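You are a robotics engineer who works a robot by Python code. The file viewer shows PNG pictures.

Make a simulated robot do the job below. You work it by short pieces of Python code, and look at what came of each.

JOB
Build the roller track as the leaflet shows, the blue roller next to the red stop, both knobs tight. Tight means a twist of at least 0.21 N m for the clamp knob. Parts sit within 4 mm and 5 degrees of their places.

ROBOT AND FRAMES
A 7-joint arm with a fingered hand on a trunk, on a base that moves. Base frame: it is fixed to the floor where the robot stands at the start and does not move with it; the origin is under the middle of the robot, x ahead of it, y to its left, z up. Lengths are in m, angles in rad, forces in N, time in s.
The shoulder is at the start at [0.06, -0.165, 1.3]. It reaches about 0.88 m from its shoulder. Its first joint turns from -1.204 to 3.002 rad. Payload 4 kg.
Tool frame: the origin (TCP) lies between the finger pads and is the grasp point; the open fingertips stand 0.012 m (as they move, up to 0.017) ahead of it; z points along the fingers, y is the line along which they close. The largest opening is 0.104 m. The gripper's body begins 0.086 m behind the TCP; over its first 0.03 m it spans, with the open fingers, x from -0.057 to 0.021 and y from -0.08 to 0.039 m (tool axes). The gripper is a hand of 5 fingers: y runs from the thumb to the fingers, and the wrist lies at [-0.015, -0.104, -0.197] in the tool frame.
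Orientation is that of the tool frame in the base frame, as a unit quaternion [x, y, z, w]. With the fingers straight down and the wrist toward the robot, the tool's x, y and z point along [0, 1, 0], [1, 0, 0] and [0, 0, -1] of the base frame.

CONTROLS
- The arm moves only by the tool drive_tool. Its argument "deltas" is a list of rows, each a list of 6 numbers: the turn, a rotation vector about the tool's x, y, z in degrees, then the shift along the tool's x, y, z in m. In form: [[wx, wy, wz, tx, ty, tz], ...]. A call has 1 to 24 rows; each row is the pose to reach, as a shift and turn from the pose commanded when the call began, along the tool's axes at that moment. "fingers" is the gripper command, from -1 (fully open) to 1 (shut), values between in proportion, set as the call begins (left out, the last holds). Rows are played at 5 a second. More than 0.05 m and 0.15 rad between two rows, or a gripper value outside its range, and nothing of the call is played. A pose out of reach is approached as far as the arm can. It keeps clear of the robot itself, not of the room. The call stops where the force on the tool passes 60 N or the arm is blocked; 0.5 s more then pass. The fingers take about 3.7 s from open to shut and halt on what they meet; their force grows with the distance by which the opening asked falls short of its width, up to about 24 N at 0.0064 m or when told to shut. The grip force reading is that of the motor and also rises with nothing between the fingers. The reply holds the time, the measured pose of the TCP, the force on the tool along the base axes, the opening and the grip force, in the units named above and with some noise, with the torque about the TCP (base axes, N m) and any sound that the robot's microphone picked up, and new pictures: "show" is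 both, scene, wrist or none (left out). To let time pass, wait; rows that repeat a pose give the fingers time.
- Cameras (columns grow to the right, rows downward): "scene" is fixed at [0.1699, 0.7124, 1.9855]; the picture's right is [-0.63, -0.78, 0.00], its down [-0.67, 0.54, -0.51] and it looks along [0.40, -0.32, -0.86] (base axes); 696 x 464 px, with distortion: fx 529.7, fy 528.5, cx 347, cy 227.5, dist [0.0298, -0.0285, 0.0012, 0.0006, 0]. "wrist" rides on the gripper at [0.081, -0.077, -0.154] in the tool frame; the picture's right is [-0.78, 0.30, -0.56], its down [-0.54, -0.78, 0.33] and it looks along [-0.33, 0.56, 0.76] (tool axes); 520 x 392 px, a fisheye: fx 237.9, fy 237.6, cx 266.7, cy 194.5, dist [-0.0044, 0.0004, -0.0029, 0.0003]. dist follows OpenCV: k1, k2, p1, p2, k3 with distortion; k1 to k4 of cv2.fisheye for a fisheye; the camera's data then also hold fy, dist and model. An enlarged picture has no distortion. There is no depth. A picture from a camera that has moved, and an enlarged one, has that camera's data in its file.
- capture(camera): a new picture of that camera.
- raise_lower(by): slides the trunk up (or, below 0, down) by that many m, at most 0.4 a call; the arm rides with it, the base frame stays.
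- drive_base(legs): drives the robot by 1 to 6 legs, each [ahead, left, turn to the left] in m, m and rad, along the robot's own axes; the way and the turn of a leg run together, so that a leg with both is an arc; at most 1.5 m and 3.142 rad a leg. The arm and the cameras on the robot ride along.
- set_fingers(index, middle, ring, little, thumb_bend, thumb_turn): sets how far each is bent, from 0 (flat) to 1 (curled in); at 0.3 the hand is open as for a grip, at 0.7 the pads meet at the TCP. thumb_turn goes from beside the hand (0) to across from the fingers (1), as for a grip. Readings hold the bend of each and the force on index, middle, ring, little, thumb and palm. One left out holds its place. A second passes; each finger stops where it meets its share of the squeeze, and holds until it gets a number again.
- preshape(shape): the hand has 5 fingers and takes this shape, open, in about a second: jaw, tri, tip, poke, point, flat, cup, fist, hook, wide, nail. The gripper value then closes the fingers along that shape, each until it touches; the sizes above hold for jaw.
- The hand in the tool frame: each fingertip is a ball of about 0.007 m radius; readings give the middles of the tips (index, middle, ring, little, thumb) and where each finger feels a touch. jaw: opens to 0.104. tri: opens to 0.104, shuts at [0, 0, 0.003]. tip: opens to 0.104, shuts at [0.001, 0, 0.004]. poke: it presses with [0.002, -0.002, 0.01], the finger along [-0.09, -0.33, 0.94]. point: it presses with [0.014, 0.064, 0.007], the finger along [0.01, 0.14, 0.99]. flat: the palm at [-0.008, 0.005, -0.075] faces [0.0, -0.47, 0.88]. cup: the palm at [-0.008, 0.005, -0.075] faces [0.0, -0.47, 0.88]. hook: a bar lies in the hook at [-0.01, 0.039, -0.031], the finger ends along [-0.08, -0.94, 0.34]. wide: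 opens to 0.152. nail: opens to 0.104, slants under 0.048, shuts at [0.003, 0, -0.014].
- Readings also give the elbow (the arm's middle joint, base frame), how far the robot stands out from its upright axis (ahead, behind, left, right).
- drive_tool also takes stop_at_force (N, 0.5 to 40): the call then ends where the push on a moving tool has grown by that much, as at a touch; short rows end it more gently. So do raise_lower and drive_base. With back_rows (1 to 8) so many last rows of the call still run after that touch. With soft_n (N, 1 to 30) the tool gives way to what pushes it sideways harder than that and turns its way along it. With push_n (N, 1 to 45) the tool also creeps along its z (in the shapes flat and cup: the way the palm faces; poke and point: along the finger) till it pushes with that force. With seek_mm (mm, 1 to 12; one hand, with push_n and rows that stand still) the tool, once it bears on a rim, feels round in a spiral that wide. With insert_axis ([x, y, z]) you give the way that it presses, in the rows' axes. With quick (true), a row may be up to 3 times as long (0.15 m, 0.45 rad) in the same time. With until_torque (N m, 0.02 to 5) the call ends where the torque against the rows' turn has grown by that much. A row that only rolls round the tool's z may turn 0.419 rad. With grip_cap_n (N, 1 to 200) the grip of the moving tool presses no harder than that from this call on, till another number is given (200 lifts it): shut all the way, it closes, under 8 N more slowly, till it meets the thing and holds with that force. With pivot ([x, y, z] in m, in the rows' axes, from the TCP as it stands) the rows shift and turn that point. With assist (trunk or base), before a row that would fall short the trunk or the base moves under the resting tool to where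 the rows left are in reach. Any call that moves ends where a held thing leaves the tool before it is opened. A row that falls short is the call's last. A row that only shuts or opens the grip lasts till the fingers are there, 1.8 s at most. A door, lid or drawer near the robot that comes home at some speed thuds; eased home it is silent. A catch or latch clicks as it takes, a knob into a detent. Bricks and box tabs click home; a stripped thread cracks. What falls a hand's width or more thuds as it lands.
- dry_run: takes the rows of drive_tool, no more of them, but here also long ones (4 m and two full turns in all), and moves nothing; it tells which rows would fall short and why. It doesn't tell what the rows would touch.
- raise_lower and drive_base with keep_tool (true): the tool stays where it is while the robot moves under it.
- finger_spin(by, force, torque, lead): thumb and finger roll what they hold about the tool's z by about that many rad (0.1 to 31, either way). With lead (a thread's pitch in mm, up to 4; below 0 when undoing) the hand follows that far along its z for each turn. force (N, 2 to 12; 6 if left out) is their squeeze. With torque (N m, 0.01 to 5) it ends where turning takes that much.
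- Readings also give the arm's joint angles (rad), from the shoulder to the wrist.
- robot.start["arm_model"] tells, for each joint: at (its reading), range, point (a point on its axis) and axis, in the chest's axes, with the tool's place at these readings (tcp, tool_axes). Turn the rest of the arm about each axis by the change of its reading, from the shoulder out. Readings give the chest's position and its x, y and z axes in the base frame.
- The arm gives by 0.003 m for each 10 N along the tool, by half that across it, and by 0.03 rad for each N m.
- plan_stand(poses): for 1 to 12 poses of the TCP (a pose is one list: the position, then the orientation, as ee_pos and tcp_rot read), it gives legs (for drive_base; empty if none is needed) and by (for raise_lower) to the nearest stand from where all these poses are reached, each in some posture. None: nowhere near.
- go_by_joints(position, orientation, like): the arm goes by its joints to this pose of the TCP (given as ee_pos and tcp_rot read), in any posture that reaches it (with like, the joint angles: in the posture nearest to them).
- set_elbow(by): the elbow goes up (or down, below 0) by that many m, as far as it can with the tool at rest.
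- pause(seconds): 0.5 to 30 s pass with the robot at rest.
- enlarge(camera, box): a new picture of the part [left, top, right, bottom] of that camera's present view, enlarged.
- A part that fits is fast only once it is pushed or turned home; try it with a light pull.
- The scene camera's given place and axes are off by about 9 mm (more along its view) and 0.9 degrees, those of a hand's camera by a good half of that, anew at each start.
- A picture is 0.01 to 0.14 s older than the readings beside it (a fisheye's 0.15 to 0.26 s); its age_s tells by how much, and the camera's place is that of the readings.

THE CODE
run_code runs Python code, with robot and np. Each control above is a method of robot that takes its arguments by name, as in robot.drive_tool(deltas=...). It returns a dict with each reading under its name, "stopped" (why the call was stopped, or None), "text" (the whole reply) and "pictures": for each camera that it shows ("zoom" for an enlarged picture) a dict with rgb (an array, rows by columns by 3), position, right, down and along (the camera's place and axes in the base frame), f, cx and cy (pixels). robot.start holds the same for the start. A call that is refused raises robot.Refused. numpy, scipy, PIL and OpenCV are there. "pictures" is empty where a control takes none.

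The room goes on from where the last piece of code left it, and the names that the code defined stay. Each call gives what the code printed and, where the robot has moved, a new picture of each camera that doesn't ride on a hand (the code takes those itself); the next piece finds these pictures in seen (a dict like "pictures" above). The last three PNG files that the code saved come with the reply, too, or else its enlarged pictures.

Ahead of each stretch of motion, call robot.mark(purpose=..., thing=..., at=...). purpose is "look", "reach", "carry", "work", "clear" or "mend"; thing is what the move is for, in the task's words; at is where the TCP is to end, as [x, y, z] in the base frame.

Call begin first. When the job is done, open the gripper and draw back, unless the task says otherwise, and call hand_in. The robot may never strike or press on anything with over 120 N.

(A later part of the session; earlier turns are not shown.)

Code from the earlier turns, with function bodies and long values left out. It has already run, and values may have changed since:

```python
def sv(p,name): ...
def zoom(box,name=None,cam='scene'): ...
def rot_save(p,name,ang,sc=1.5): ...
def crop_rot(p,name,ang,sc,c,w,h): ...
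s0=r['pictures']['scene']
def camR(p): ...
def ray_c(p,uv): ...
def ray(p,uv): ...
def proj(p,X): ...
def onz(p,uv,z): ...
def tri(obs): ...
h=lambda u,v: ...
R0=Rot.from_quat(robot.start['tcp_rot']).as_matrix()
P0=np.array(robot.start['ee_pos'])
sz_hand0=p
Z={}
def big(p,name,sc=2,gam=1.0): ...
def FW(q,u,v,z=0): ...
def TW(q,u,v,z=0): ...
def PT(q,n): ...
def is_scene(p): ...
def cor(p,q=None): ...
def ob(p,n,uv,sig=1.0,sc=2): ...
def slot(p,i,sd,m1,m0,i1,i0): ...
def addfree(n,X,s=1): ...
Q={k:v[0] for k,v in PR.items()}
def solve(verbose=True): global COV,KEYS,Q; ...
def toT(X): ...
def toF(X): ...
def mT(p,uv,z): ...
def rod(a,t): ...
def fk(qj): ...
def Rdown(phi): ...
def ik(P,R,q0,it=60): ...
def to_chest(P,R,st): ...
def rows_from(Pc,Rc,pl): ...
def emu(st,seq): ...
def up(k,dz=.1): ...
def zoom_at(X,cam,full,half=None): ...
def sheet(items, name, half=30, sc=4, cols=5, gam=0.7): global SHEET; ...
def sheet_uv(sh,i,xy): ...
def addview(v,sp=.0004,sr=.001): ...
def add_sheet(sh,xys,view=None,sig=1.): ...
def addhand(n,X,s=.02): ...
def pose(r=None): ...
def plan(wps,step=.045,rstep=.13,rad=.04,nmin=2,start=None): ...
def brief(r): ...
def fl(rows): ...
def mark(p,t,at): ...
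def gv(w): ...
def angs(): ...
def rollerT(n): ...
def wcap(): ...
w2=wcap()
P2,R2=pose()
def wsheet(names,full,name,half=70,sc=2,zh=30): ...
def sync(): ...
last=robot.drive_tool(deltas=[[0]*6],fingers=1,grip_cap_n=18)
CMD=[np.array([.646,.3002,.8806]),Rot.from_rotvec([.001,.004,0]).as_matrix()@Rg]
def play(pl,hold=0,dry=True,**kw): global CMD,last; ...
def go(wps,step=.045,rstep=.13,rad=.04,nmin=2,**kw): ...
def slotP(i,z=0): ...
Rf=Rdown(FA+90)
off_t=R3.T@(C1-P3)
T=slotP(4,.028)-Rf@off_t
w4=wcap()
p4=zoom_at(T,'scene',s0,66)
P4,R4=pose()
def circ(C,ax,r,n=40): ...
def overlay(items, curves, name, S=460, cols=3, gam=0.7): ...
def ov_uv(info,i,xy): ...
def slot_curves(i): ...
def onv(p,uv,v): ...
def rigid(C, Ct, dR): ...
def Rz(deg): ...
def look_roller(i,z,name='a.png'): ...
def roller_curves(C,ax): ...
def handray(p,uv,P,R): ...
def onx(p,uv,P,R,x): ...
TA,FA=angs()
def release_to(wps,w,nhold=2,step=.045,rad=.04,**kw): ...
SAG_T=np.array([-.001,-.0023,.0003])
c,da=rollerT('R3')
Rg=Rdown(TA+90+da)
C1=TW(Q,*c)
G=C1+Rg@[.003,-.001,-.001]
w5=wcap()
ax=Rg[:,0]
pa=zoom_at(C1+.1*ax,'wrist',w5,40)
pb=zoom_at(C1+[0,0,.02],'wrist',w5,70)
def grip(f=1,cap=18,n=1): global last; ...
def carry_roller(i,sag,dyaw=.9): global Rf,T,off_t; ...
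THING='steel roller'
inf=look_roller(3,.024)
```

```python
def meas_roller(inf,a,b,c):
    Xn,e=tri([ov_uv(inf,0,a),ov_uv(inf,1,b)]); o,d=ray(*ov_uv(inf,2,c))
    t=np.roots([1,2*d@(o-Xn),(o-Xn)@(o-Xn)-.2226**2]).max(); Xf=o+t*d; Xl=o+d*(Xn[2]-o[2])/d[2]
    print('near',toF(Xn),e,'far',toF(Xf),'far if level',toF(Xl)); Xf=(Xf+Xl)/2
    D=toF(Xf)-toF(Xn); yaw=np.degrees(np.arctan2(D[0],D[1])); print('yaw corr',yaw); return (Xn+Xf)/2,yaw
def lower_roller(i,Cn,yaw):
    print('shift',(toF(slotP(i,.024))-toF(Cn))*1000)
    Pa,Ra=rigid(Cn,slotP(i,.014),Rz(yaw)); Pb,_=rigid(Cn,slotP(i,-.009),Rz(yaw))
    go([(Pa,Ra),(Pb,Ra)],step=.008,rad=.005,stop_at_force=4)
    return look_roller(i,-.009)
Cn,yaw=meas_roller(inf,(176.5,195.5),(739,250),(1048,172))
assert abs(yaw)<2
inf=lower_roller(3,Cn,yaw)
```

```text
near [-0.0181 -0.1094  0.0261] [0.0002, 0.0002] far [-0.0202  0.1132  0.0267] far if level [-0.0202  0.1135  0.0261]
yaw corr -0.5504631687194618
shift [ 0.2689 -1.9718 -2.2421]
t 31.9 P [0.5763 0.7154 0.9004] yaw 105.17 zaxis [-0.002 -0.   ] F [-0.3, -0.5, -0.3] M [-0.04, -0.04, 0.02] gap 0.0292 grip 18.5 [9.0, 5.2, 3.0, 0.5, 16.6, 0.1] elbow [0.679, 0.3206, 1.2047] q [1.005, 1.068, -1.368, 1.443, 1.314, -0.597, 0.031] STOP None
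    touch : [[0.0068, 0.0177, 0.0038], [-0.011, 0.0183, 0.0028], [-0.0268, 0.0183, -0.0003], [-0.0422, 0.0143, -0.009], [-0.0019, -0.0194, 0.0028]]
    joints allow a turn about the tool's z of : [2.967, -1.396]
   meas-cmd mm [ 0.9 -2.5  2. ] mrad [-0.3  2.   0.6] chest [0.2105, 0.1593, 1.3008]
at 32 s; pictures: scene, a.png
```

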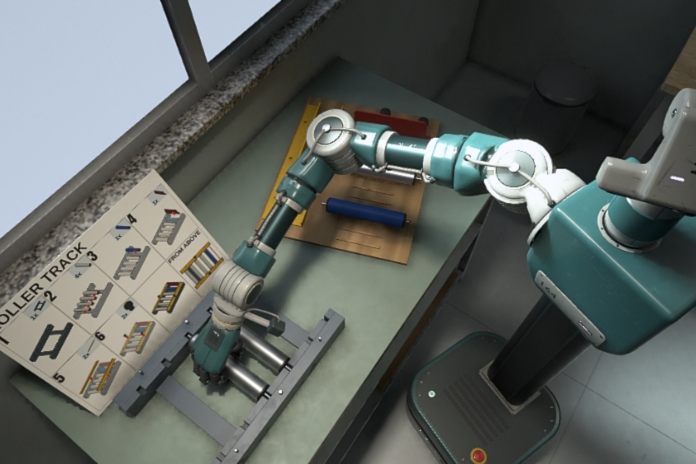

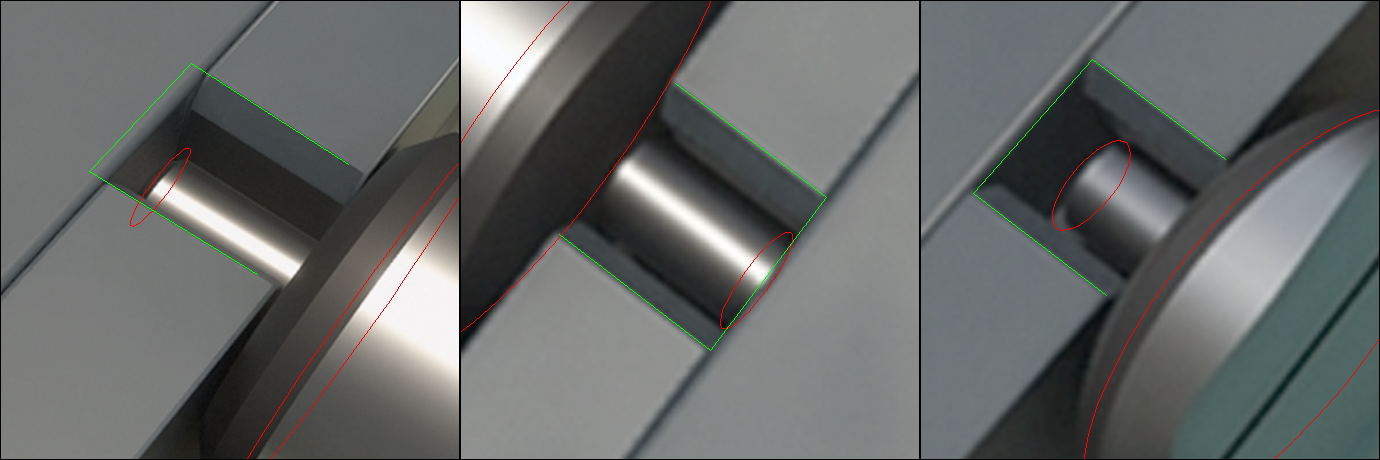

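```python
SAG_T=np.array([.001,-.0023,0])
def fetch_roller(n,w=.05):
    global C1,G,Rg
    c,da=rollerT(n); Rg=Rdown(TA+90+da); C1=TW(Q,*c)-Rg@[.001,0,0]; G=C1+Rg@[.003,0,0]
    mark('reach',THING,G)
    release_to([(CMD[0]+[0,0,.085],CMD[1]),(G-SAG_T+[0,0,.10],Rg),(G-SAG_T+[0,0,.032],Rg)],w)
    e=Rg.T@(pose()[0]-G); print(e); assert abs(e[1])<.003 and not last['stopped']
    go([(G-SAG_T,Rg)],step=.015)
    assert not last['stopped']
    grip()
    assert .026<last['finger_gap']<.036 and last['finger forces'][4]>10
fetch_roller('R4')
carry_roller(2,np.array([.0015,-.0015,0.001]),.5)
inf=look_roller(2,.024)
```

```text
t 38.2 P [0.7572 0.1436 0.9151] yaw 125.38 zaxis [0.002 0.001] F [-1.2, -0.5, -0.1] M [0.0, -0.02, 0.01] gap 0.0499 grip 0.0 [0.0, 0.0, 0.1, 0.0, 0.1, 0.0] elbow [0.5968, -0.0589, 1.3036] q [1.515, 2.374, -2.164, 1.538, 2.386, -1.091, -2.004] STOP None
    joints allow a turn about the tool's z of : [1.92, -1.745]
   meas-cmd mm [ 0.  -0.4  0.8] mrad [ 0.6 -1.9 -2.5] chest [0.2112, 0.1547, 1.3003]
[-0.0003  0.0021 -0.0328]
t 39.5 P [0.7575 0.1428 0.8824] yaw 125.38 zaxis [0.002 0.001] F [0.0, -0.5, -0.3] M [0.0, -0.02, -0.03] gap 0.0499 grip 0.2 [0.0, 0.0, 0.0, 0.0, 0.0, 0.0] elbow [0.6061, -0.0504, 1.2814] q [1.592, 2.34, -2.269, 1.473, 2.389, -1.058, -2.051] STOP None
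    joints allow a turn about the tool's z of : [1.92, -1.745]
   meas-cmd mm [ 0.3 -1.2  0.1] mrad [ 0.6 -1.9 -2.5] chest [0.2112, 0.1546, 1.3006]
t 41.0 P [0.7575 0.1432 0.8821] yaw 125.53 zaxis [0.002 0.001] F [-0.5, 1.2, -0.2] M [0.02, 0.0, 0.03] gap 0.0296 grip 18.1 [11.1, 4.8, 2.2, 0.7, 17.9, 0.1] elbow [0.6061, -0.0533, 1.2847] q [1.593, 2.34, -2.271, 1.473, 2.388, -1.058, -2.053] STOP None
    mean force : [-0.31, 0.43, 0.04]
    touch : [[0.0073, 0.0171, 0.004], [-0.0113, 0.0166, 0.0036], [-0.0264, 0.0165, 0.0006], [-0.0425, 0.0137, -0.009], [0.0003, -0.02, 0.0033]]
    joints allow a turn about the tool's z of : [1.92, -1.745]
[[0.0068, 0.021, 0.0037], [-0.0114, 0.0219, 0.0038], [-0.0269, 0.0222, -0.0007], [-0.0418, 0.0181, -0.0122], [0.0008, -0.0246, 0.0035]]
off [-0.0027 -0.0021 -0.0001]
t 46.3 P [0.558  0.7842 0.9323] yaw 105.17 zaxis [0.004 0.003] F [-0.4, 0.2, -1.1] M [-0.02, 0.04, 0.0] gap 0.0275 grip 17.9 [10.0, 4.6, 2.2, 0.6, 17.3, 0.1] elbow [0.6517, 0.3751, 1.2015] q [1.105, 0.897, -1.323, 1.251, 1.353, -0.719, -0.042] STOP None
    touch : [[0.007, 0.0163, 0.0045], [-0.0103, 0.0157, 0.0038], [-0.0271, 0.0164, 0.0], [-0.0422, 0.0119, -0.01], [0.0005, -0.0211, 0.0023]]
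    joints allow a turn about the tool's z of : [2.443, -0.873]
   meas-cmd mm [0.2 0.2 0.4] mrad [ 2.5 -3.7 -2.1] chest [0.2105, 0.1599, 1.3014]
at 46 s; pictures: scene, a.png
```

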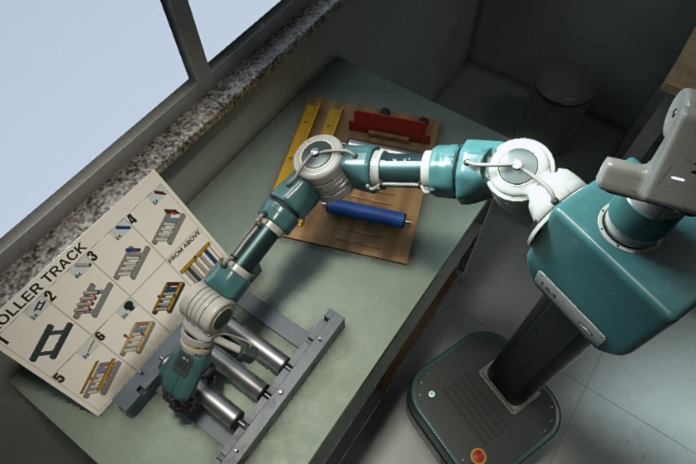

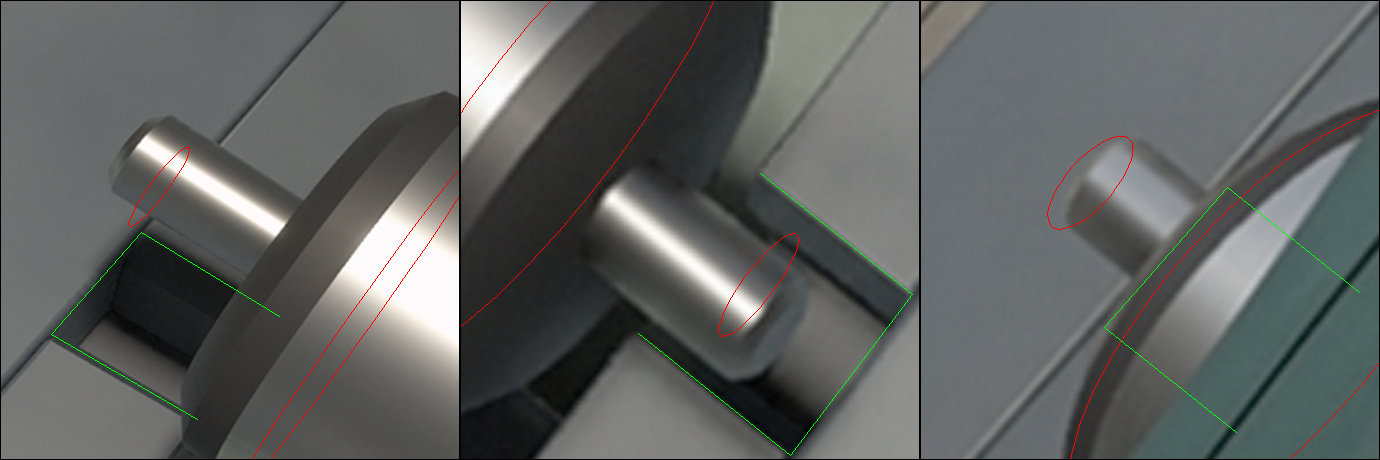

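```python
Cn,yaw=meas_roller(inf,(134.5,170.5),(761,327),(1102,180))
assert abs(yaw)<2
inf=lower_roller(2,Cn,yaw)
```

```text
near [-0.0882 -0.1132  0.0222] [0.0007, 0.0007] far [-0.0862  0.1093  0.0267] far if level [-0.086   0.1115  0.0222]
yaw corr 0.5320886708793456
shift [0.4194 1.4108 0.6488]
t 48.2 P [0.5599 0.7816 0.8994] yaw 105.87 zaxis [0.002 0.002] F [-0.5, 2.1, -1.1] M [0.02, -0.04, 0.02] gap 0.0271 grip 17.6 [10.5, 5.1, 2.3, 1.1, 16.8, 0.1] elbow [0.6448, 0.3791, 1.188] q [1.049, 0.864, -1.316, 1.183, 1.379, -0.661, -0.11] STOP None
    touch : [[0.0073, 0.0175, 0.0039], [-0.0102, 0.0173, 0.0038], [-0.0271, 0.017, 0.0], [-0.0414, 0.0128, -0.0114], [-0.0001, -0.0211, 0.003]]
    joints allow a turn about the tool's z of : [2.269, -0.873]
   meas-cmd mm [ 0.6 -2.3 -0.2] mrad [ 2.3 -1.7  0.8] chest [0.2103, 0.1604, 1.3014]
at 48 s; pictures: scene, a.png
```

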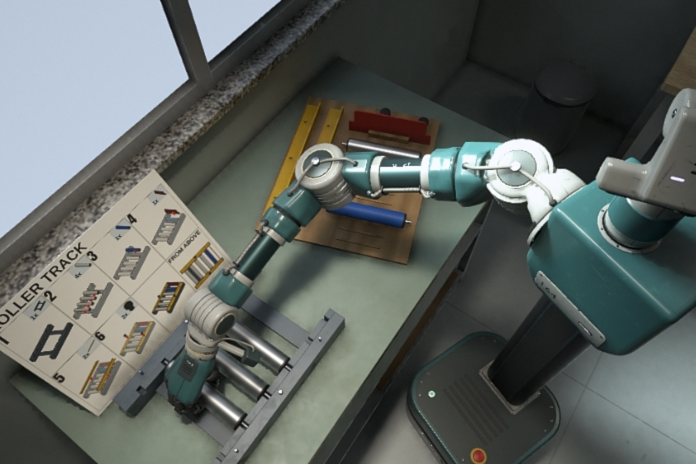

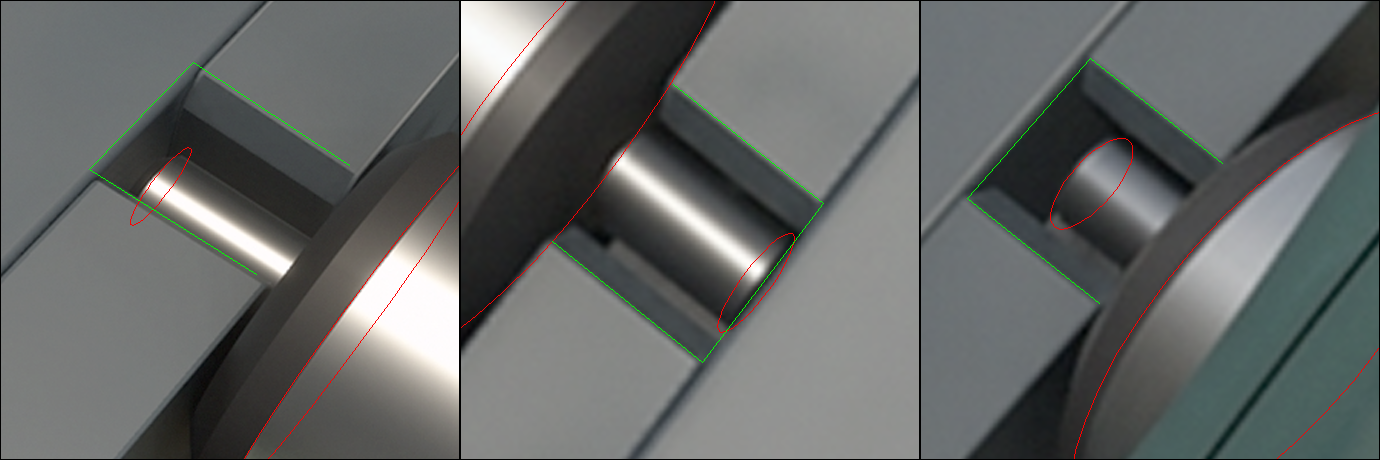

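```python
SAG_T=np.array([.0005,-.001,0])
fetch_roller('R5',.048)
carry_roller(1,np.array([.0006,-.001,0.0005]),.6)
inf=look_roller(1,.024)
```

```text
t 54.7 P [0.7952 0.0885 0.914 ] yaw 125.38 zaxis [-0.002 -0.001] F [0.4, 0.3, 0.0] M [0.01, 0.03, -0.03] gap 0.0475 grip 0.1 [0.0, 0.0, 0.0, 0.1, 0.1, 0.1] elbow [0.6072, -0.0499, 1.2964] q [1.534, 2.337, -2.203, 1.285, 2.468, -1.243, -2.171] STOP None
    joints allow a turn about the tool's z of : [2.094, -1.396]
   meas-cmd mm [ 0.9 -2.2 -0.3] mrad [-0.6  1.9 -1.3] chest [0.2112, 0.1533, 1.2992]
[ 0.0004 -0.0012 -0.0317]
t 56.2 P [0.7936 0.088  0.8821] yaw 125.38 zaxis [-0.002 -0.001] F [-0.4, 0.3, 0.3] M [0.01, -0.02, 0.05] gap 0.0475 grip 0.0 [0.0, 0.1, 0.0, 0.1, 0.1, 0.0] elbow [0.6034, -0.0512, 1.262] q [1.682, 2.342, -2.276, 1.218, 2.377, -1.251, -2.171] STOP None
    joints allow a turn about the tool's z of : [2.094, -1.396]
   meas-cmd mm [-0.7 -2.7 -0.2] mrad [-0.6  1.9 -1.3] chest [0.2109, 0.1545, 1.3012]
t 57.6 P [0.7933 0.0885 0.882 ] yaw 125.53 zaxis [-0.002 -0.001] F [-0.5, 1.2, 0.5] M [0.01, 0.0, 0.06] gap 0.031 grip 17.8 [9.9, 4.6, 2.9, 0.5, 16.9, 0.0] elbow [0.6034, -0.0512, 1.262] q [1.682, 2.342, -2.276, 1.22, 2.377, -1.251, -2.173] STOP None
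    mean force : [-0.5, 0.75, 0.25]
    touch : [[0.0053, 0.0177, 0.0044], [-0.0113, 0.0182, 0.0027], [-0.0278, 0.0174, 0.0002], [-0.0427, 0.0151, -0.0087], [0.0002, -0.0193, 0.0019]]
    joints allow a turn about the tool's z of : [2.094, -1.396]
[[0.0062, 0.0236, 0.0037], [-0.011, 0.0227, 0.0043], [-0.0277, 0.023, 0.0007], [-0.0433, 0.0197, -0.0121], [-0.0004, -0.0233, 0.0033]]
off [-0.005  -0.0006 -0.0003]
t 63.4 P [0.5408 0.843  0.9336] yaw 105.40 zaxis [ 0.    -0.002] F [-0.2, -0.6, -3.6] M [0.0, 0.01, -0.02] gap 0.0296 grip 17.9 [9.6, 4.1, 3.3, 0.6, 17.4, 0.1] elbow [0.6015, 0.4323, 1.2034] q [1.192, 0.691, -1.367, 0.944, 1.47, -0.73, -0.19] STOP None
    touch : [[0.0065, 0.0178, 0.0043], [-0.0109, 0.0175, 0.0029], [-0.0281, 0.0179, -0.0004], [-0.0415, 0.0137, -0.0082], [0.001, -0.0209, 0.0024]]
    joints allow a turn about the tool's z of : [1.745, -0.524]
   meas-cmd mm [ 1.2 -4.   1.3] mrad [-2.  -0.3  0.1] chest [0.21, 0.1605, 1.2995]
at 63 s; pictures: scene, a.png
```

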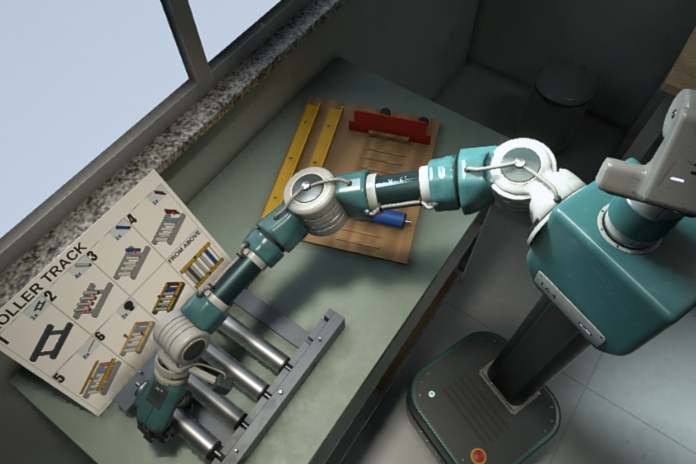

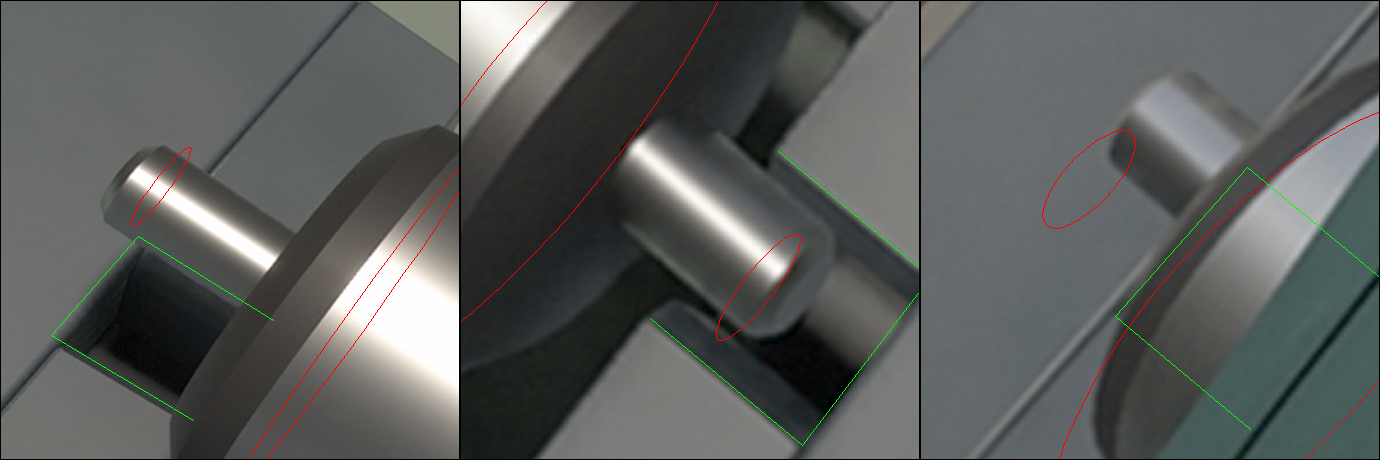

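```python
Cn,yaw=meas_roller(inf,(134,178.5),(787,277),(1152,117))
assert abs(yaw)<2.5
inf=lower_roller(1,Cn+[0,.001,0],yaw+.2)
```

```text
near [-0.1529 -0.1128  0.0258] [0.0, 0.0] far [-0.1488  0.1097  0.0262] far if level [-0.1488  0.1099  0.0258]
yaw corr 1.0451523411432218
shift [-2.7033  1.2417 -1.8752]
t 65.3 P [0.5415 0.8479 0.8991] yaw 106.33 zaxis [-0.003 -0.005] F [-0.1, -0.3, -2.5] M [0.0, -0.02, 0.01] gap 0.03 grip 18.1 [9.7, 4.7, 2.3, 0.8, 17.3, 0.0] elbow [0.5852, 0.4412, 1.1852] q [1.136, 0.627, -1.326, 0.819, 1.524, -0.695, -0.321] STOP None
    touch : [[0.0058, 0.0175, 0.0045], [-0.0109, 0.018, 0.0029], [-0.028, 0.0182, 0.0004], [-0.0428, 0.0143, -0.0095], [0.0004, -0.0195, 0.0027]]
    joints allow a turn about the tool's z of : [0.0, -0.349]
   meas-cmd mm [ 1.4 -1.9  1.7] mrad [-4.5  3.4 -5.5] chest [0.2098, 0.1607, 1.2995]
at 65 s; pictures: scene, a.png
```

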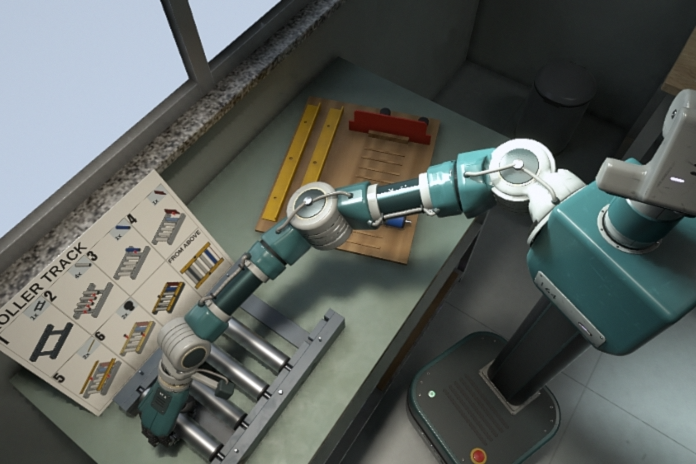

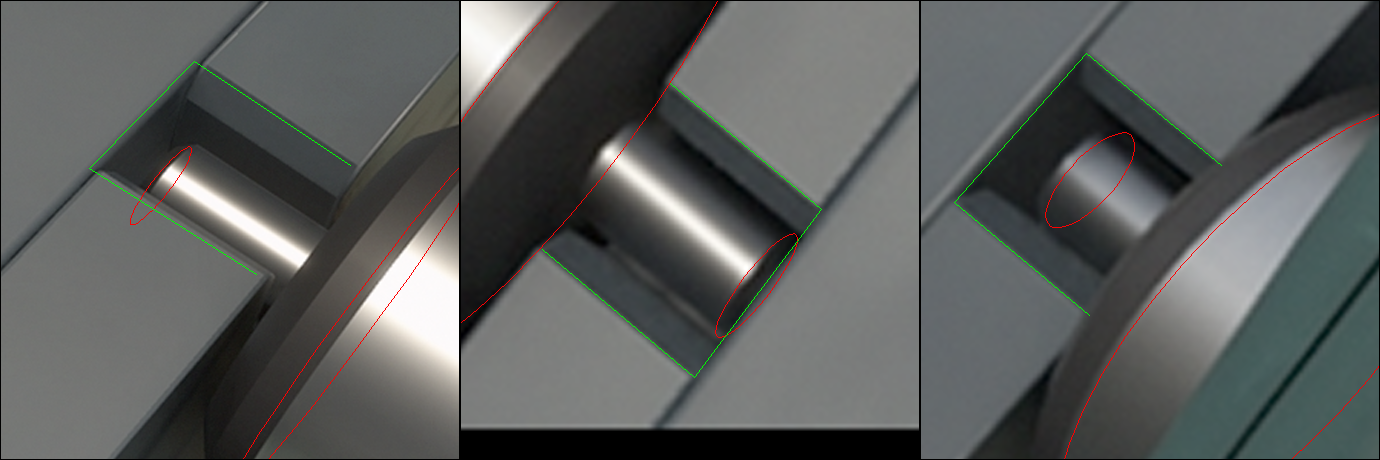

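```python
THING='blue roller'
SAG_T=np.array([.0003,-.002,0])
fetch_roller('R2',.05)
carry_roller(5,np.array([.001,-.0025,0.0005]),.9)
inf=look_roller(5,.024)
```

```text
t 71.8 P [0.6848 0.2485 0.9167] yaw 125.53 zaxis [-0.001  0.004] F [0.3, -0.4, -0.3] M [-0.03, -0.02, 0.0] gap 0.0496 grip 0.1 [0.0, 0.0, 0.0, 0.1, 0.1, 0.0] elbow [0.6197, -0.0388, 1.3233] q [1.417, 2.278, -2.149, 1.885, 2.321, -0.766, -1.726] STOP None
    joints allow a turn about the tool's z of : [1.571, -2.618]
   meas-cmd mm [0.6 0.2 2.4] mrad [3.8 1.2 1.3] chest [0.2115, 0.1537, 1.3008]
[-0.0015  0.0017 -0.0344]
t 73.2 P [0.6859 0.247  0.8826] yaw 125.38 zaxis [-0.001  0.004] F [-0.2, 0.4, 0.1] M [0.01, 0.02, 0.02] gap 0.0496 grip 0.0 [0.0, 0.0, 0.1, 0.0, 0.0, 0.1] elbow [0.6282, -0.0275, 1.2999] q [1.503, 2.238, -2.274, 1.82, 2.325, -0.726, -1.777] STOP None
    joints allow a turn about the tool's z of : [1.571, -2.618]
   meas-cmd mm [ 1.7 -1.3  0.3] mrad [ 3.8  1.2 -1.2] chest [0.2115, 0.1537, 1.3008]
t 74.7 P [0.6848 0.2469 0.8815] yaw 125.64 zaxis [-0.001  0.004] F [0.1, 1.0, 0.4] M [0.01, -0.02, 0.03] gap 0.0309 grip 18.4 [10.1, 4.3, 2.8, 0.7, 17.3, 0.1] elbow [0.6301, -0.0271, 1.2985] q [1.504, 2.236, -2.278, 1.82, 2.323, -0.726, -1.778] STOP None
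    mean force : [-0.49, 0.64, 0.13]
    touch : [[0.0058, 0.0178, 0.004], [-0.0114, 0.0174, 0.0026], [-0.0263, 0.0181, 0.0002], [-0.042, 0.0149, -0.0094], [0.0004, -0.0185, 0.0021]]
    joints allow a turn about the tool's z of : [1.571, -2.618]
[[0.006, 0.0222, 0.0036], [-0.0112, 0.0228, 0.0046], [-0.0273, 0.0229, 0.0004], [-0.0423, 0.0198, -0.0127], [-0.0002, -0.0235, 0.003]]
off [-0.0024 -0.001  -0.0007]
t 78.3 P [0.6107 0.586  0.9323] yaw 105.74 zaxis [ 0.    -0.002] F [-0.5, -0.1, -2.2] M [-0.03, 0.0, 0.0] gap 0.0295 grip 18.5 [9.5, 4.2, 2.5, 0.5, 16.6, 0.0] elbow [0.7161, 0.2062, 1.2678] q [0.829, 1.468, -1.297, 1.838, 1.328, -0.503, 0.051] STOP None
    touch : [[0.0078, 0.0185, 0.0038], [-0.0099, 0.0177, 0.0031], [-0.0274, 0.0181, 0.0001], [-0.0413, 0.0144, -0.0101], [0.0002, -0.0207, 0.0027]]
    joints allow a turn about the tool's z of : [0.0, 0.0]
   meas-cmd mm [-0.1 -1.2  0.5] mrad [-2.  -0.3  0.9] chest [0.2113, 0.1577, 1.2998]
at 78 s; pictures: scene, a.png
```

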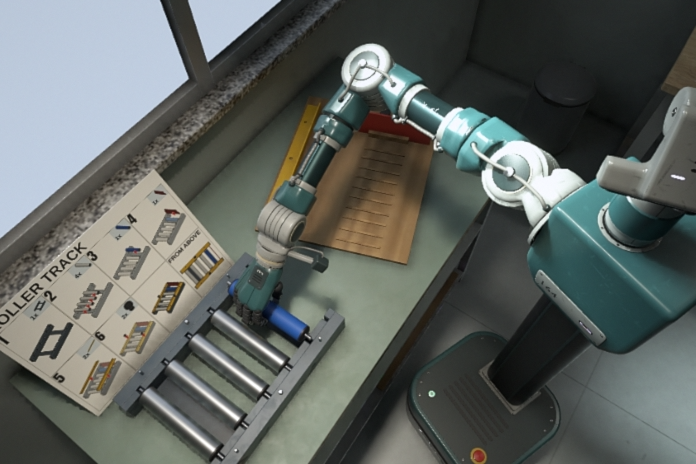

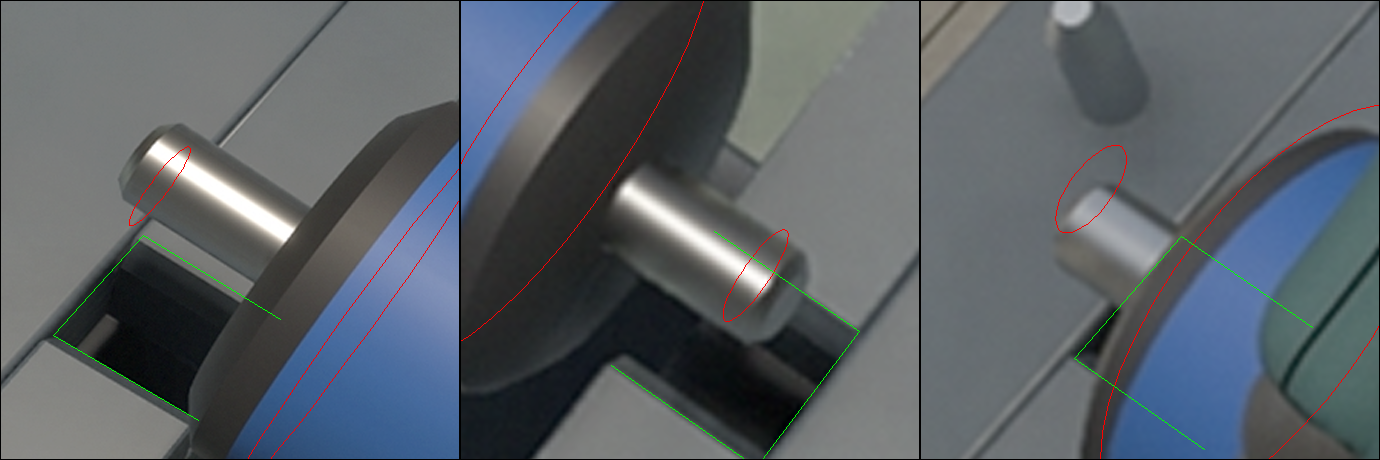

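```python
Cn,yaw=meas_roller(inf,(160,157),(769,293),(1085,224))
assert abs(yaw)<2.5
inf=lower_roller(5,Cn+[0.0005,-.0006,0],yaw)
```

```text
near [ 0.1157 -0.1128  0.0256] [0.0005, 0.0005] far [0.1143 0.1098 0.0236] far if level [0.1139 0.1088 0.0256]
yaw corr -0.40015968282736125
shift [ 1.2033  1.4376 -1.1116]
t 80.2 P [0.613  0.5848 0.9   ] yaw 105.17 zaxis [-0.002 -0.002] F [-0.4, -0.1, -3.0] M [0.01, -0.01, 0.01] gap 0.0295 grip 17.8 [10.2, 4.7, 2.5, 1.0, 16.8, 0.1] elbow [0.7135, 0.2144, 1.254] q [0.782, 1.428, -1.319, 1.78, 1.29, -0.435, 0.063] STOP None
    touch : [[0.0062, 0.0179, 0.004], [-0.0105, 0.0183, 0.0031], [-0.0282, 0.0175, 0.0001], [-0.042, 0.0141, -0.01], [0.0002, -0.0197, 0.0031]]
    joints allow a turn about the tool's z of : [0.0, 0.0]
   meas-cmd mm [ 0.5 -1.6  2.3] mrad [-2.2  1.7 -2.1] chest [0.2112, 0.1579, 1.2998]
at 80 s; pictures: scene, a.png
```

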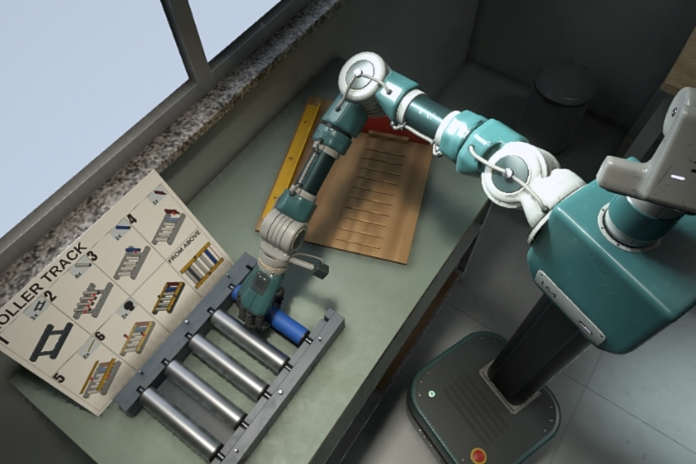

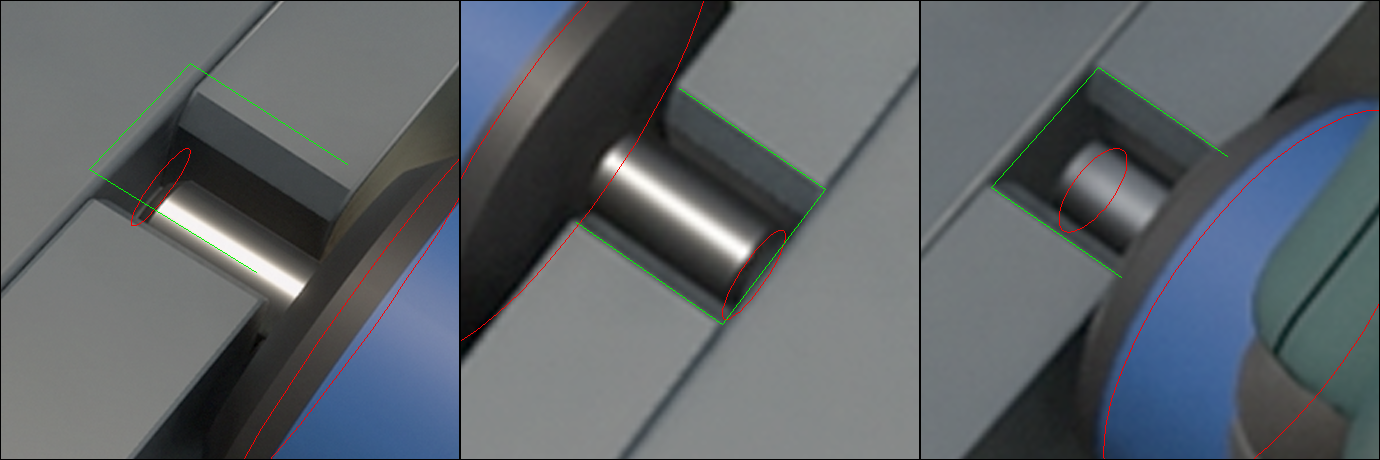

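```python
def onTv(p,uv,v):
    o,d=ray(cor(p),uv); a=toT(o); b=toT(o+d)-a; return a+b*(v-a[1])/b[1]
b1,b2=mT(Z['t1'],(178,359),0),mT(Z['t1'],(1125,539),0); print(b1,b2); vf=(b1[1]+b2[1])/2
sp=[onTv(Z['t1'],h(*uv),vf) for uv in [(168,251),(232,261),(232,146),(266,129),(1071,277),(1103,306),(1086,424),(1150,436)]]; print(np.array(sp))
uc=np.mean([s[0] for s in sp]); Cs=TW(Q,uc,vf-.002,0); Rg=Rdown(TA+90+np.degrees(np.arctan2(b1[1]-b2[1],b1[0]-b2[0])))
G=Cs+[0,0,.062]+Rg@[.002,0,0]; print(G)
THING='red stop'; mark('reach',THING,G)
SAG_T=np.array([0,-.002,0])
release_to([(CMD[0]+[0,0,.085],CMD[1]),(G-SAG_T+[0,0,.075],Rg),(G-SAG_T+[0,0,.04],Rg)],.047)
print(Rg.T@(pose()[0]-G))
w=wcap(); big(w,'a.png',2,.8)
```

```text
[ 0.045  -0.1337  0.    ] [-0.175  -0.1341  0.    ]
[[ 0.0469 -0.1339  0.0356]
 [ 0.0321 -0.1339  0.0363]
 [ 0.0319 -0.1339  0.0734]
 [ 0.0242 -0.1339  0.0807]
 [-0.1538 -0.1339  0.0812]
 [-0.1615 -0.1339  0.0741]
 [-0.1621 -0.1339  0.0358]
 [-0.1764 -0.1339  0.0358]]
[0.8338 0.034  0.9253]
t 86.2 P [0.8315 0.0332 0.9664] yaw 125.28 zaxis [-0.002 -0.001] F [-0.1, -0.1, 0.1] M [0.01, 0.0, -0.02] gap 0.0469 grip 0.0 [0.0, 0.0, 0.1, 0.0, 0.0, 0.0] elbow [0.6057, -0.0513, 1.2968] q [1.541, 2.34, -2.077, 1.049, 2.423, -1.496, -2.232] STOP None
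    joints allow a turn about the tool's z of : [1.047, -1.047]
   meas-cmd mm [-2.3 -2.8  1.1] mrad [-0.6  1.9 -0.5] chest [0.2108, 0.1533, 1.3007]
[ 0.0023  0.0007 -0.0411]
at 86 s; pictures: scene, a.png
```

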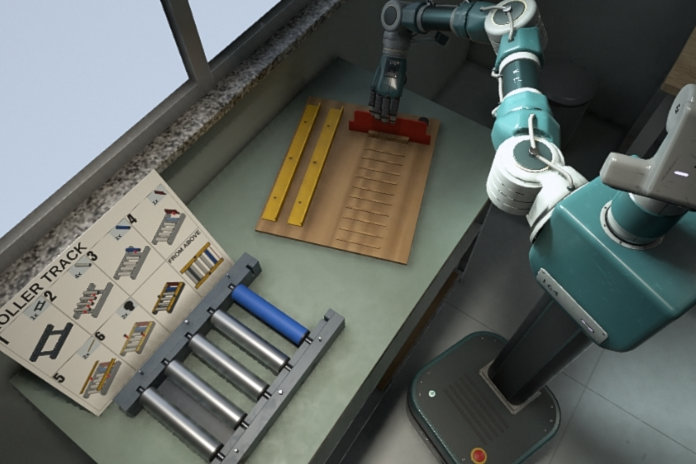

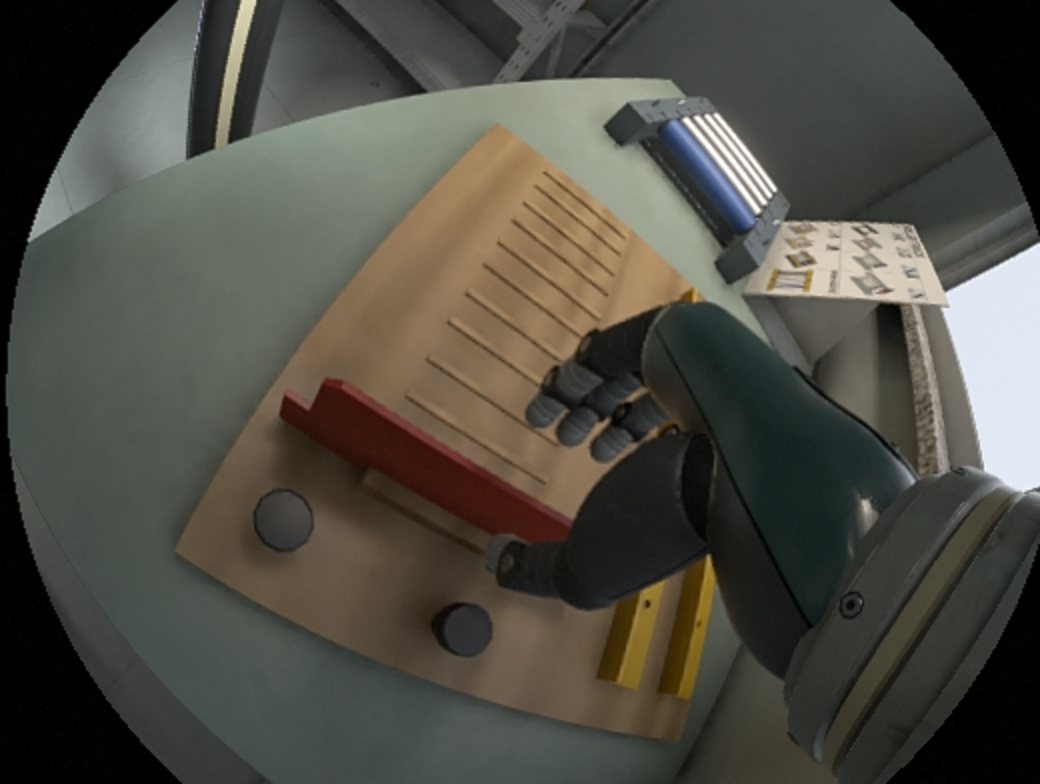

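```python
addfree('hA1',TW(Q,.1048,-.1316,.003)); ob(Z['t4'],('free','hA1'),(819,429),.5)
addfree('hB1',TW(Q,.1704,-.1294,.003)); ob(Z['t4'],('free','hB1'),(545,384),.5); sync()
sh5=wsheet([('tray',-1,-1,0),('tray',-1,1,0),('tray',1,-1,0),('free','hA1'),('free','hB1')],w,'a.png')
it=[]
for n in [('free','k1'),('free','k2')]:
    p=zoom_at(PT(Q,n),'wrist',w,43); it.append((p,proj(cor(p),PT(Q,n))[0],n))
sh5b=sheet(it,'b.png',130,2)
SO=np.array([[.1116,0],[.1116,.036],[.097,.036],[.097,.0735],[.089,.081],[-.089,.081],[-.097,.0735],[-.097,.036],[-.1116,.036],[-.1116,0],[.1116,0]])
def stop_curves(C,R): return [(np.array([C+R@[x,s*.002,-z] for x,z in SO]),(0,255,255)) for s in (1,-1)]
ps=zoom_at(Cs+Rg@[.1,0,-.05],'wrist',w,45)
inf=overlay([(ps,Cs+Rg@[.1,0,-.05],200)],stop_curves(Cs,Rg),'c.png',460)
```

```text
at 86 s; pictures: a.png, b.png, c.png
```

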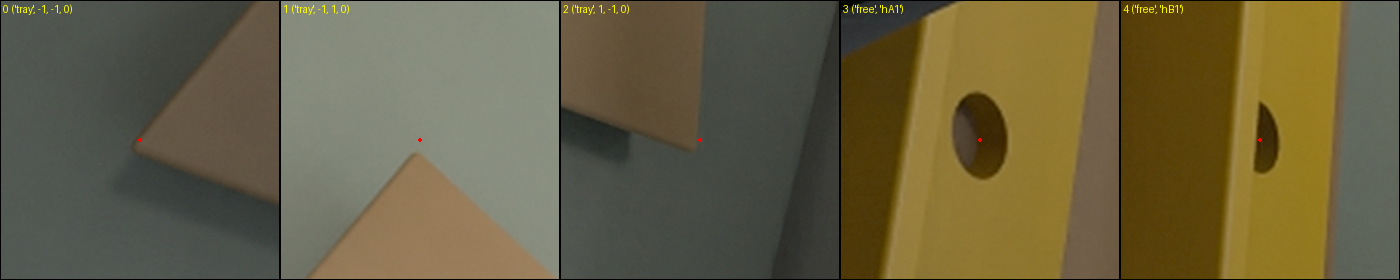

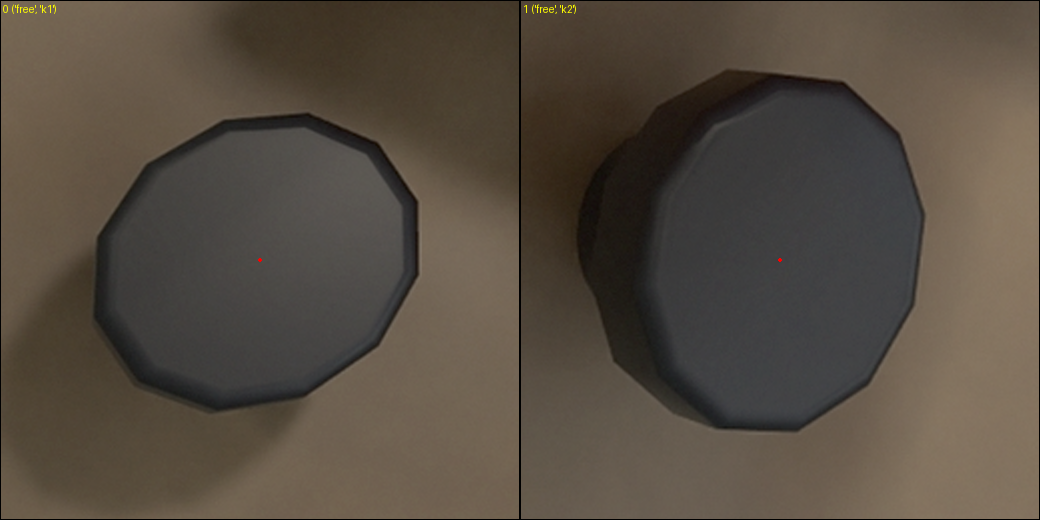

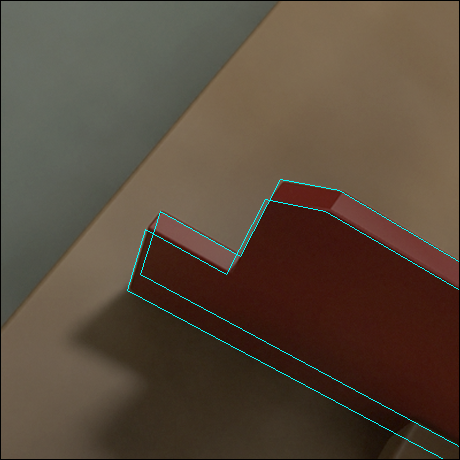

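```python
addview('V5',.0007,.0015)
add_sheet(sh5,{0:(133,149),1:(416,153),2:(696,150),3:(979,136)},'V5'); add_sheet(sh5b,{0:(257,261),1:(785,253)},'V5',1.5); sync(); solve(False); TA,FA=angs()
print(toT(PT(Q,('free','k1'))),toT(PT(Q,('free','k2'))),toT(PT(Q,('free','hA1'))),toT(PT(Q,('free','hA3'))),Q['zt'],Q['th'],Q['fx'],Q['fy'],Q['fh'],TA,FA)
go([(G-np.array([-.0015,-.0028,.0005]),Rg)],step=.015,fingers=gv(.02))
print(Rg.T@(pose()[0]-G))
grip(1,18); print(last.get('touch'))
Pg,Rgm=pose(); w=wcap()
ps=zoom_at(Cs+Rg@[.1,0,-.05],'wrist',w,45); pb=zoom_at(G,'wrist',w,60); pc=zoom_at(G,'scene',s0)
inf=overlay([(ps,Cs+Rg@[.1,0,-.05],200),(pb,G,260),(pc,G,280)],stop_curves(Cs,Rg),'c.png',460)
```

```text
rms 0.5869278663735551
 big 78 ('pin', -1, 1) [ 2.4893 -2.2237]
[-0.1466 -0.188   0.0297] [-0.0397 -0.1956  0.0299] [ 0.104  -0.1305  0.0042] [0.1037 0.13   0.0051] 0.8555425673029046 0.007395379656474001 0.5846274819373245 0.6973552122164004 0.05338544926570091 35.20267286706402 14.79953680643301
t 87.6 P [0.8347 0.0333 0.9265] yaw 125.17 zaxis [0. 0.] F [0.4, 0.3, -0.5] M [-0.01, 0.0, -0.04] gap 0.0208 grip 0.1 [0.1, 0.1, 0.0, 0.1, 0.0, 0.0] elbow [0.6129, -0.0413, 1.264] q [1.7, 2.318, -2.161, 0.958, 2.34, -1.494, -2.255] STOP None
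    joints allow a turn about the tool's z of : [2.269, -1.047]
   meas-cmd mm [-0.6 -3.5  1.7] mrad [ 0.   0.  -2.4] chest [0.2103, 0.1527, 1.3017]
[-0.0003 -0.0011 -0.0012]
t 89.9 P [0.8346 0.0338 0.9262] yaw 125.53 zaxis [ 0.001 -0.002] F [1.1, 2.4, -0.9] M [0.01, 0.03, 0.13] gap 0.0 grip 18.1 [9.9, 4.2, 2.1, 1.6, 17.5, 0.1] elbow [0.6129, -0.0413, 1.264] q [1.698, 2.318, -2.161, 0.96, 2.34, -1.494, -2.257] STOP None
    mean force : [0.27, 0.29, -0.11]
    touch : [[0.0077, -0.001, 0.0043], [-0.0113, -0.0013, 0.0041], [-0.0289, -0.002, 0.0007], [-0.0429, -0.0027, -0.0122], [0.001, -0.0047, 0.0029]]
    joints allow a turn about the tool's z of : [2.269, -1.047]
[[0.0082, 0.0034, 0.0038], [-0.0103, 0.0034, 0.0035], [-0.0279, 0.0039, 0.0], [-0.0433, 0.0025, -0.0123], [0.0007, -0.0103, 0.0037]]
[[0.0077, -0.001, 0.0043], [-0.0113, -0.0013, 0.0041], [-0.0289, -0.002, 0.0007], [-0.0429, -0.0027, -0.0122], [0.001, -0.0047, 0.0029]]
at 90 s; pictures: scene, c.png
```

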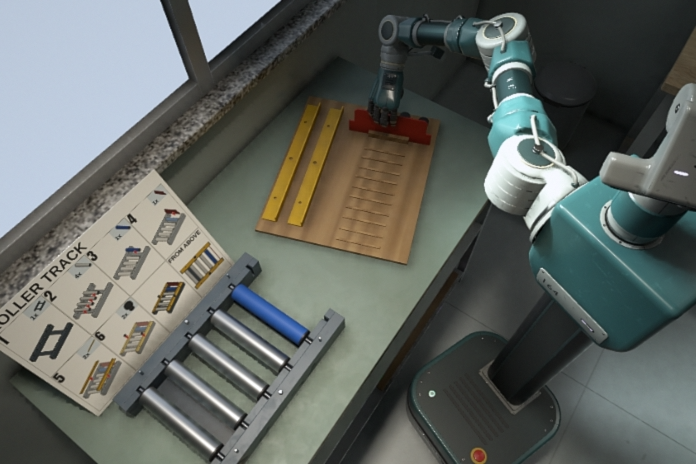

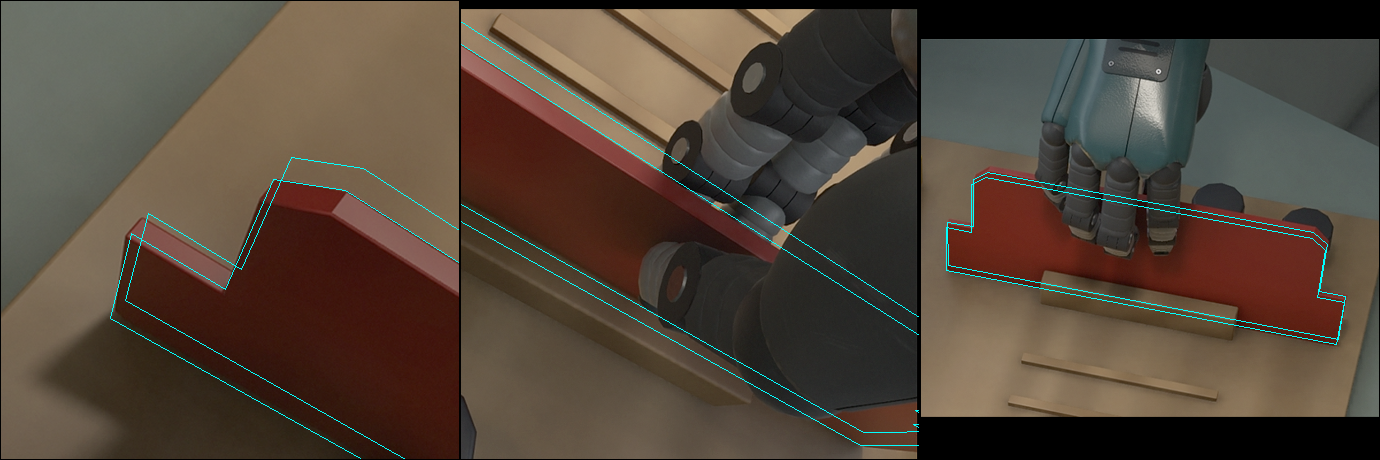

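```python
off_t=Rgm.T@(Cs-Pg); off_t[1]=-.001; print(off_t)
Rf=Rdown(FA+90+.3); S6=FW(Q,Q['us'],0,0); T=S6+[0,0,.016]-Rf@off_t-np.array([.0005,-.0018,.001])
mark('carry',THING,T-[0,0,.052])
go([(CMD[0]+[0,0,.035],CMD[1]),(CMD[0]+[0,0,.095],CMD[1]),(T+[0,0,.04],Rf),(T,Rf)],rad=.05)
print(last['fingertips'])
def look_stop(C,R,name='a.png'):
    w=wcap(); ps=zoom_at(C+R@[.1,0,-.04],'wrist',w,45); pn=zoom_at(C+R@[.1,0,-.04],'scene',s0); pf=zoom_at(C+R@[-.1,0,-.04],'scene',s0); pw=zoom_at(C+R@[-.1,0,0],'wrist',w,40)
    return overlay([(ps,C+R@[.105,0,-.035],170),(pw,C+R@[-.105,0,0],130),(pn,C+R@[.105,0,-.035],80),(pf,C+R@[-.105,0,-.035],80)],stop_curves(C,R)+slot_curves(6),name,600,2,.55)
Pm,Rm=pose(); Cst=Pm+Rm@off_t; Rst=Rm
inf=look_stop(Cst,Rst)
```

```text
[-0.0015 -0.001   0.0629]
t 94.5 P [0.6274 0.5304 0.9884] yaw 105.17 zaxis [ 0.    -0.002] F [-1.2, 0.4, -1.8] M [-0.04, -0.03, -0.02] gap 0.0 grip 18.1 [11.0, 4.7, 0.8, 0.1, 15.8, 0.1] elbow [0.7123, 0.148, 1.3271] q [0.768, 1.71, -1.216, 2.007, 1.503, -0.482, -0.054] STOP None
    touch : [[0.002, 0.0013, 0.0048], [-0.01, -0.0018, 0.003], [-0.0271, -0.0024, 0.0006], None, [-0.0025, -0.0041, 0.0029]]
    joints allow a turn about the tool's z of : [0.0, 0.0]
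   meas-cmd mm [ 0.4 -0.4  1.5] mrad [-2.  -0.3  1.3] chest [0.2107, 0.1561, 1.302]
[[0.0027, 0.0048, 0.0042], [-0.0103, 0.0034, 0.0035], [-0.0267, 0.0028, 0.0001], [-0.0422, 0.0017, -0.0118], [-0.0015, -0.0077, 0.0016]]
at 94 s; pictures: scene, a.png
```

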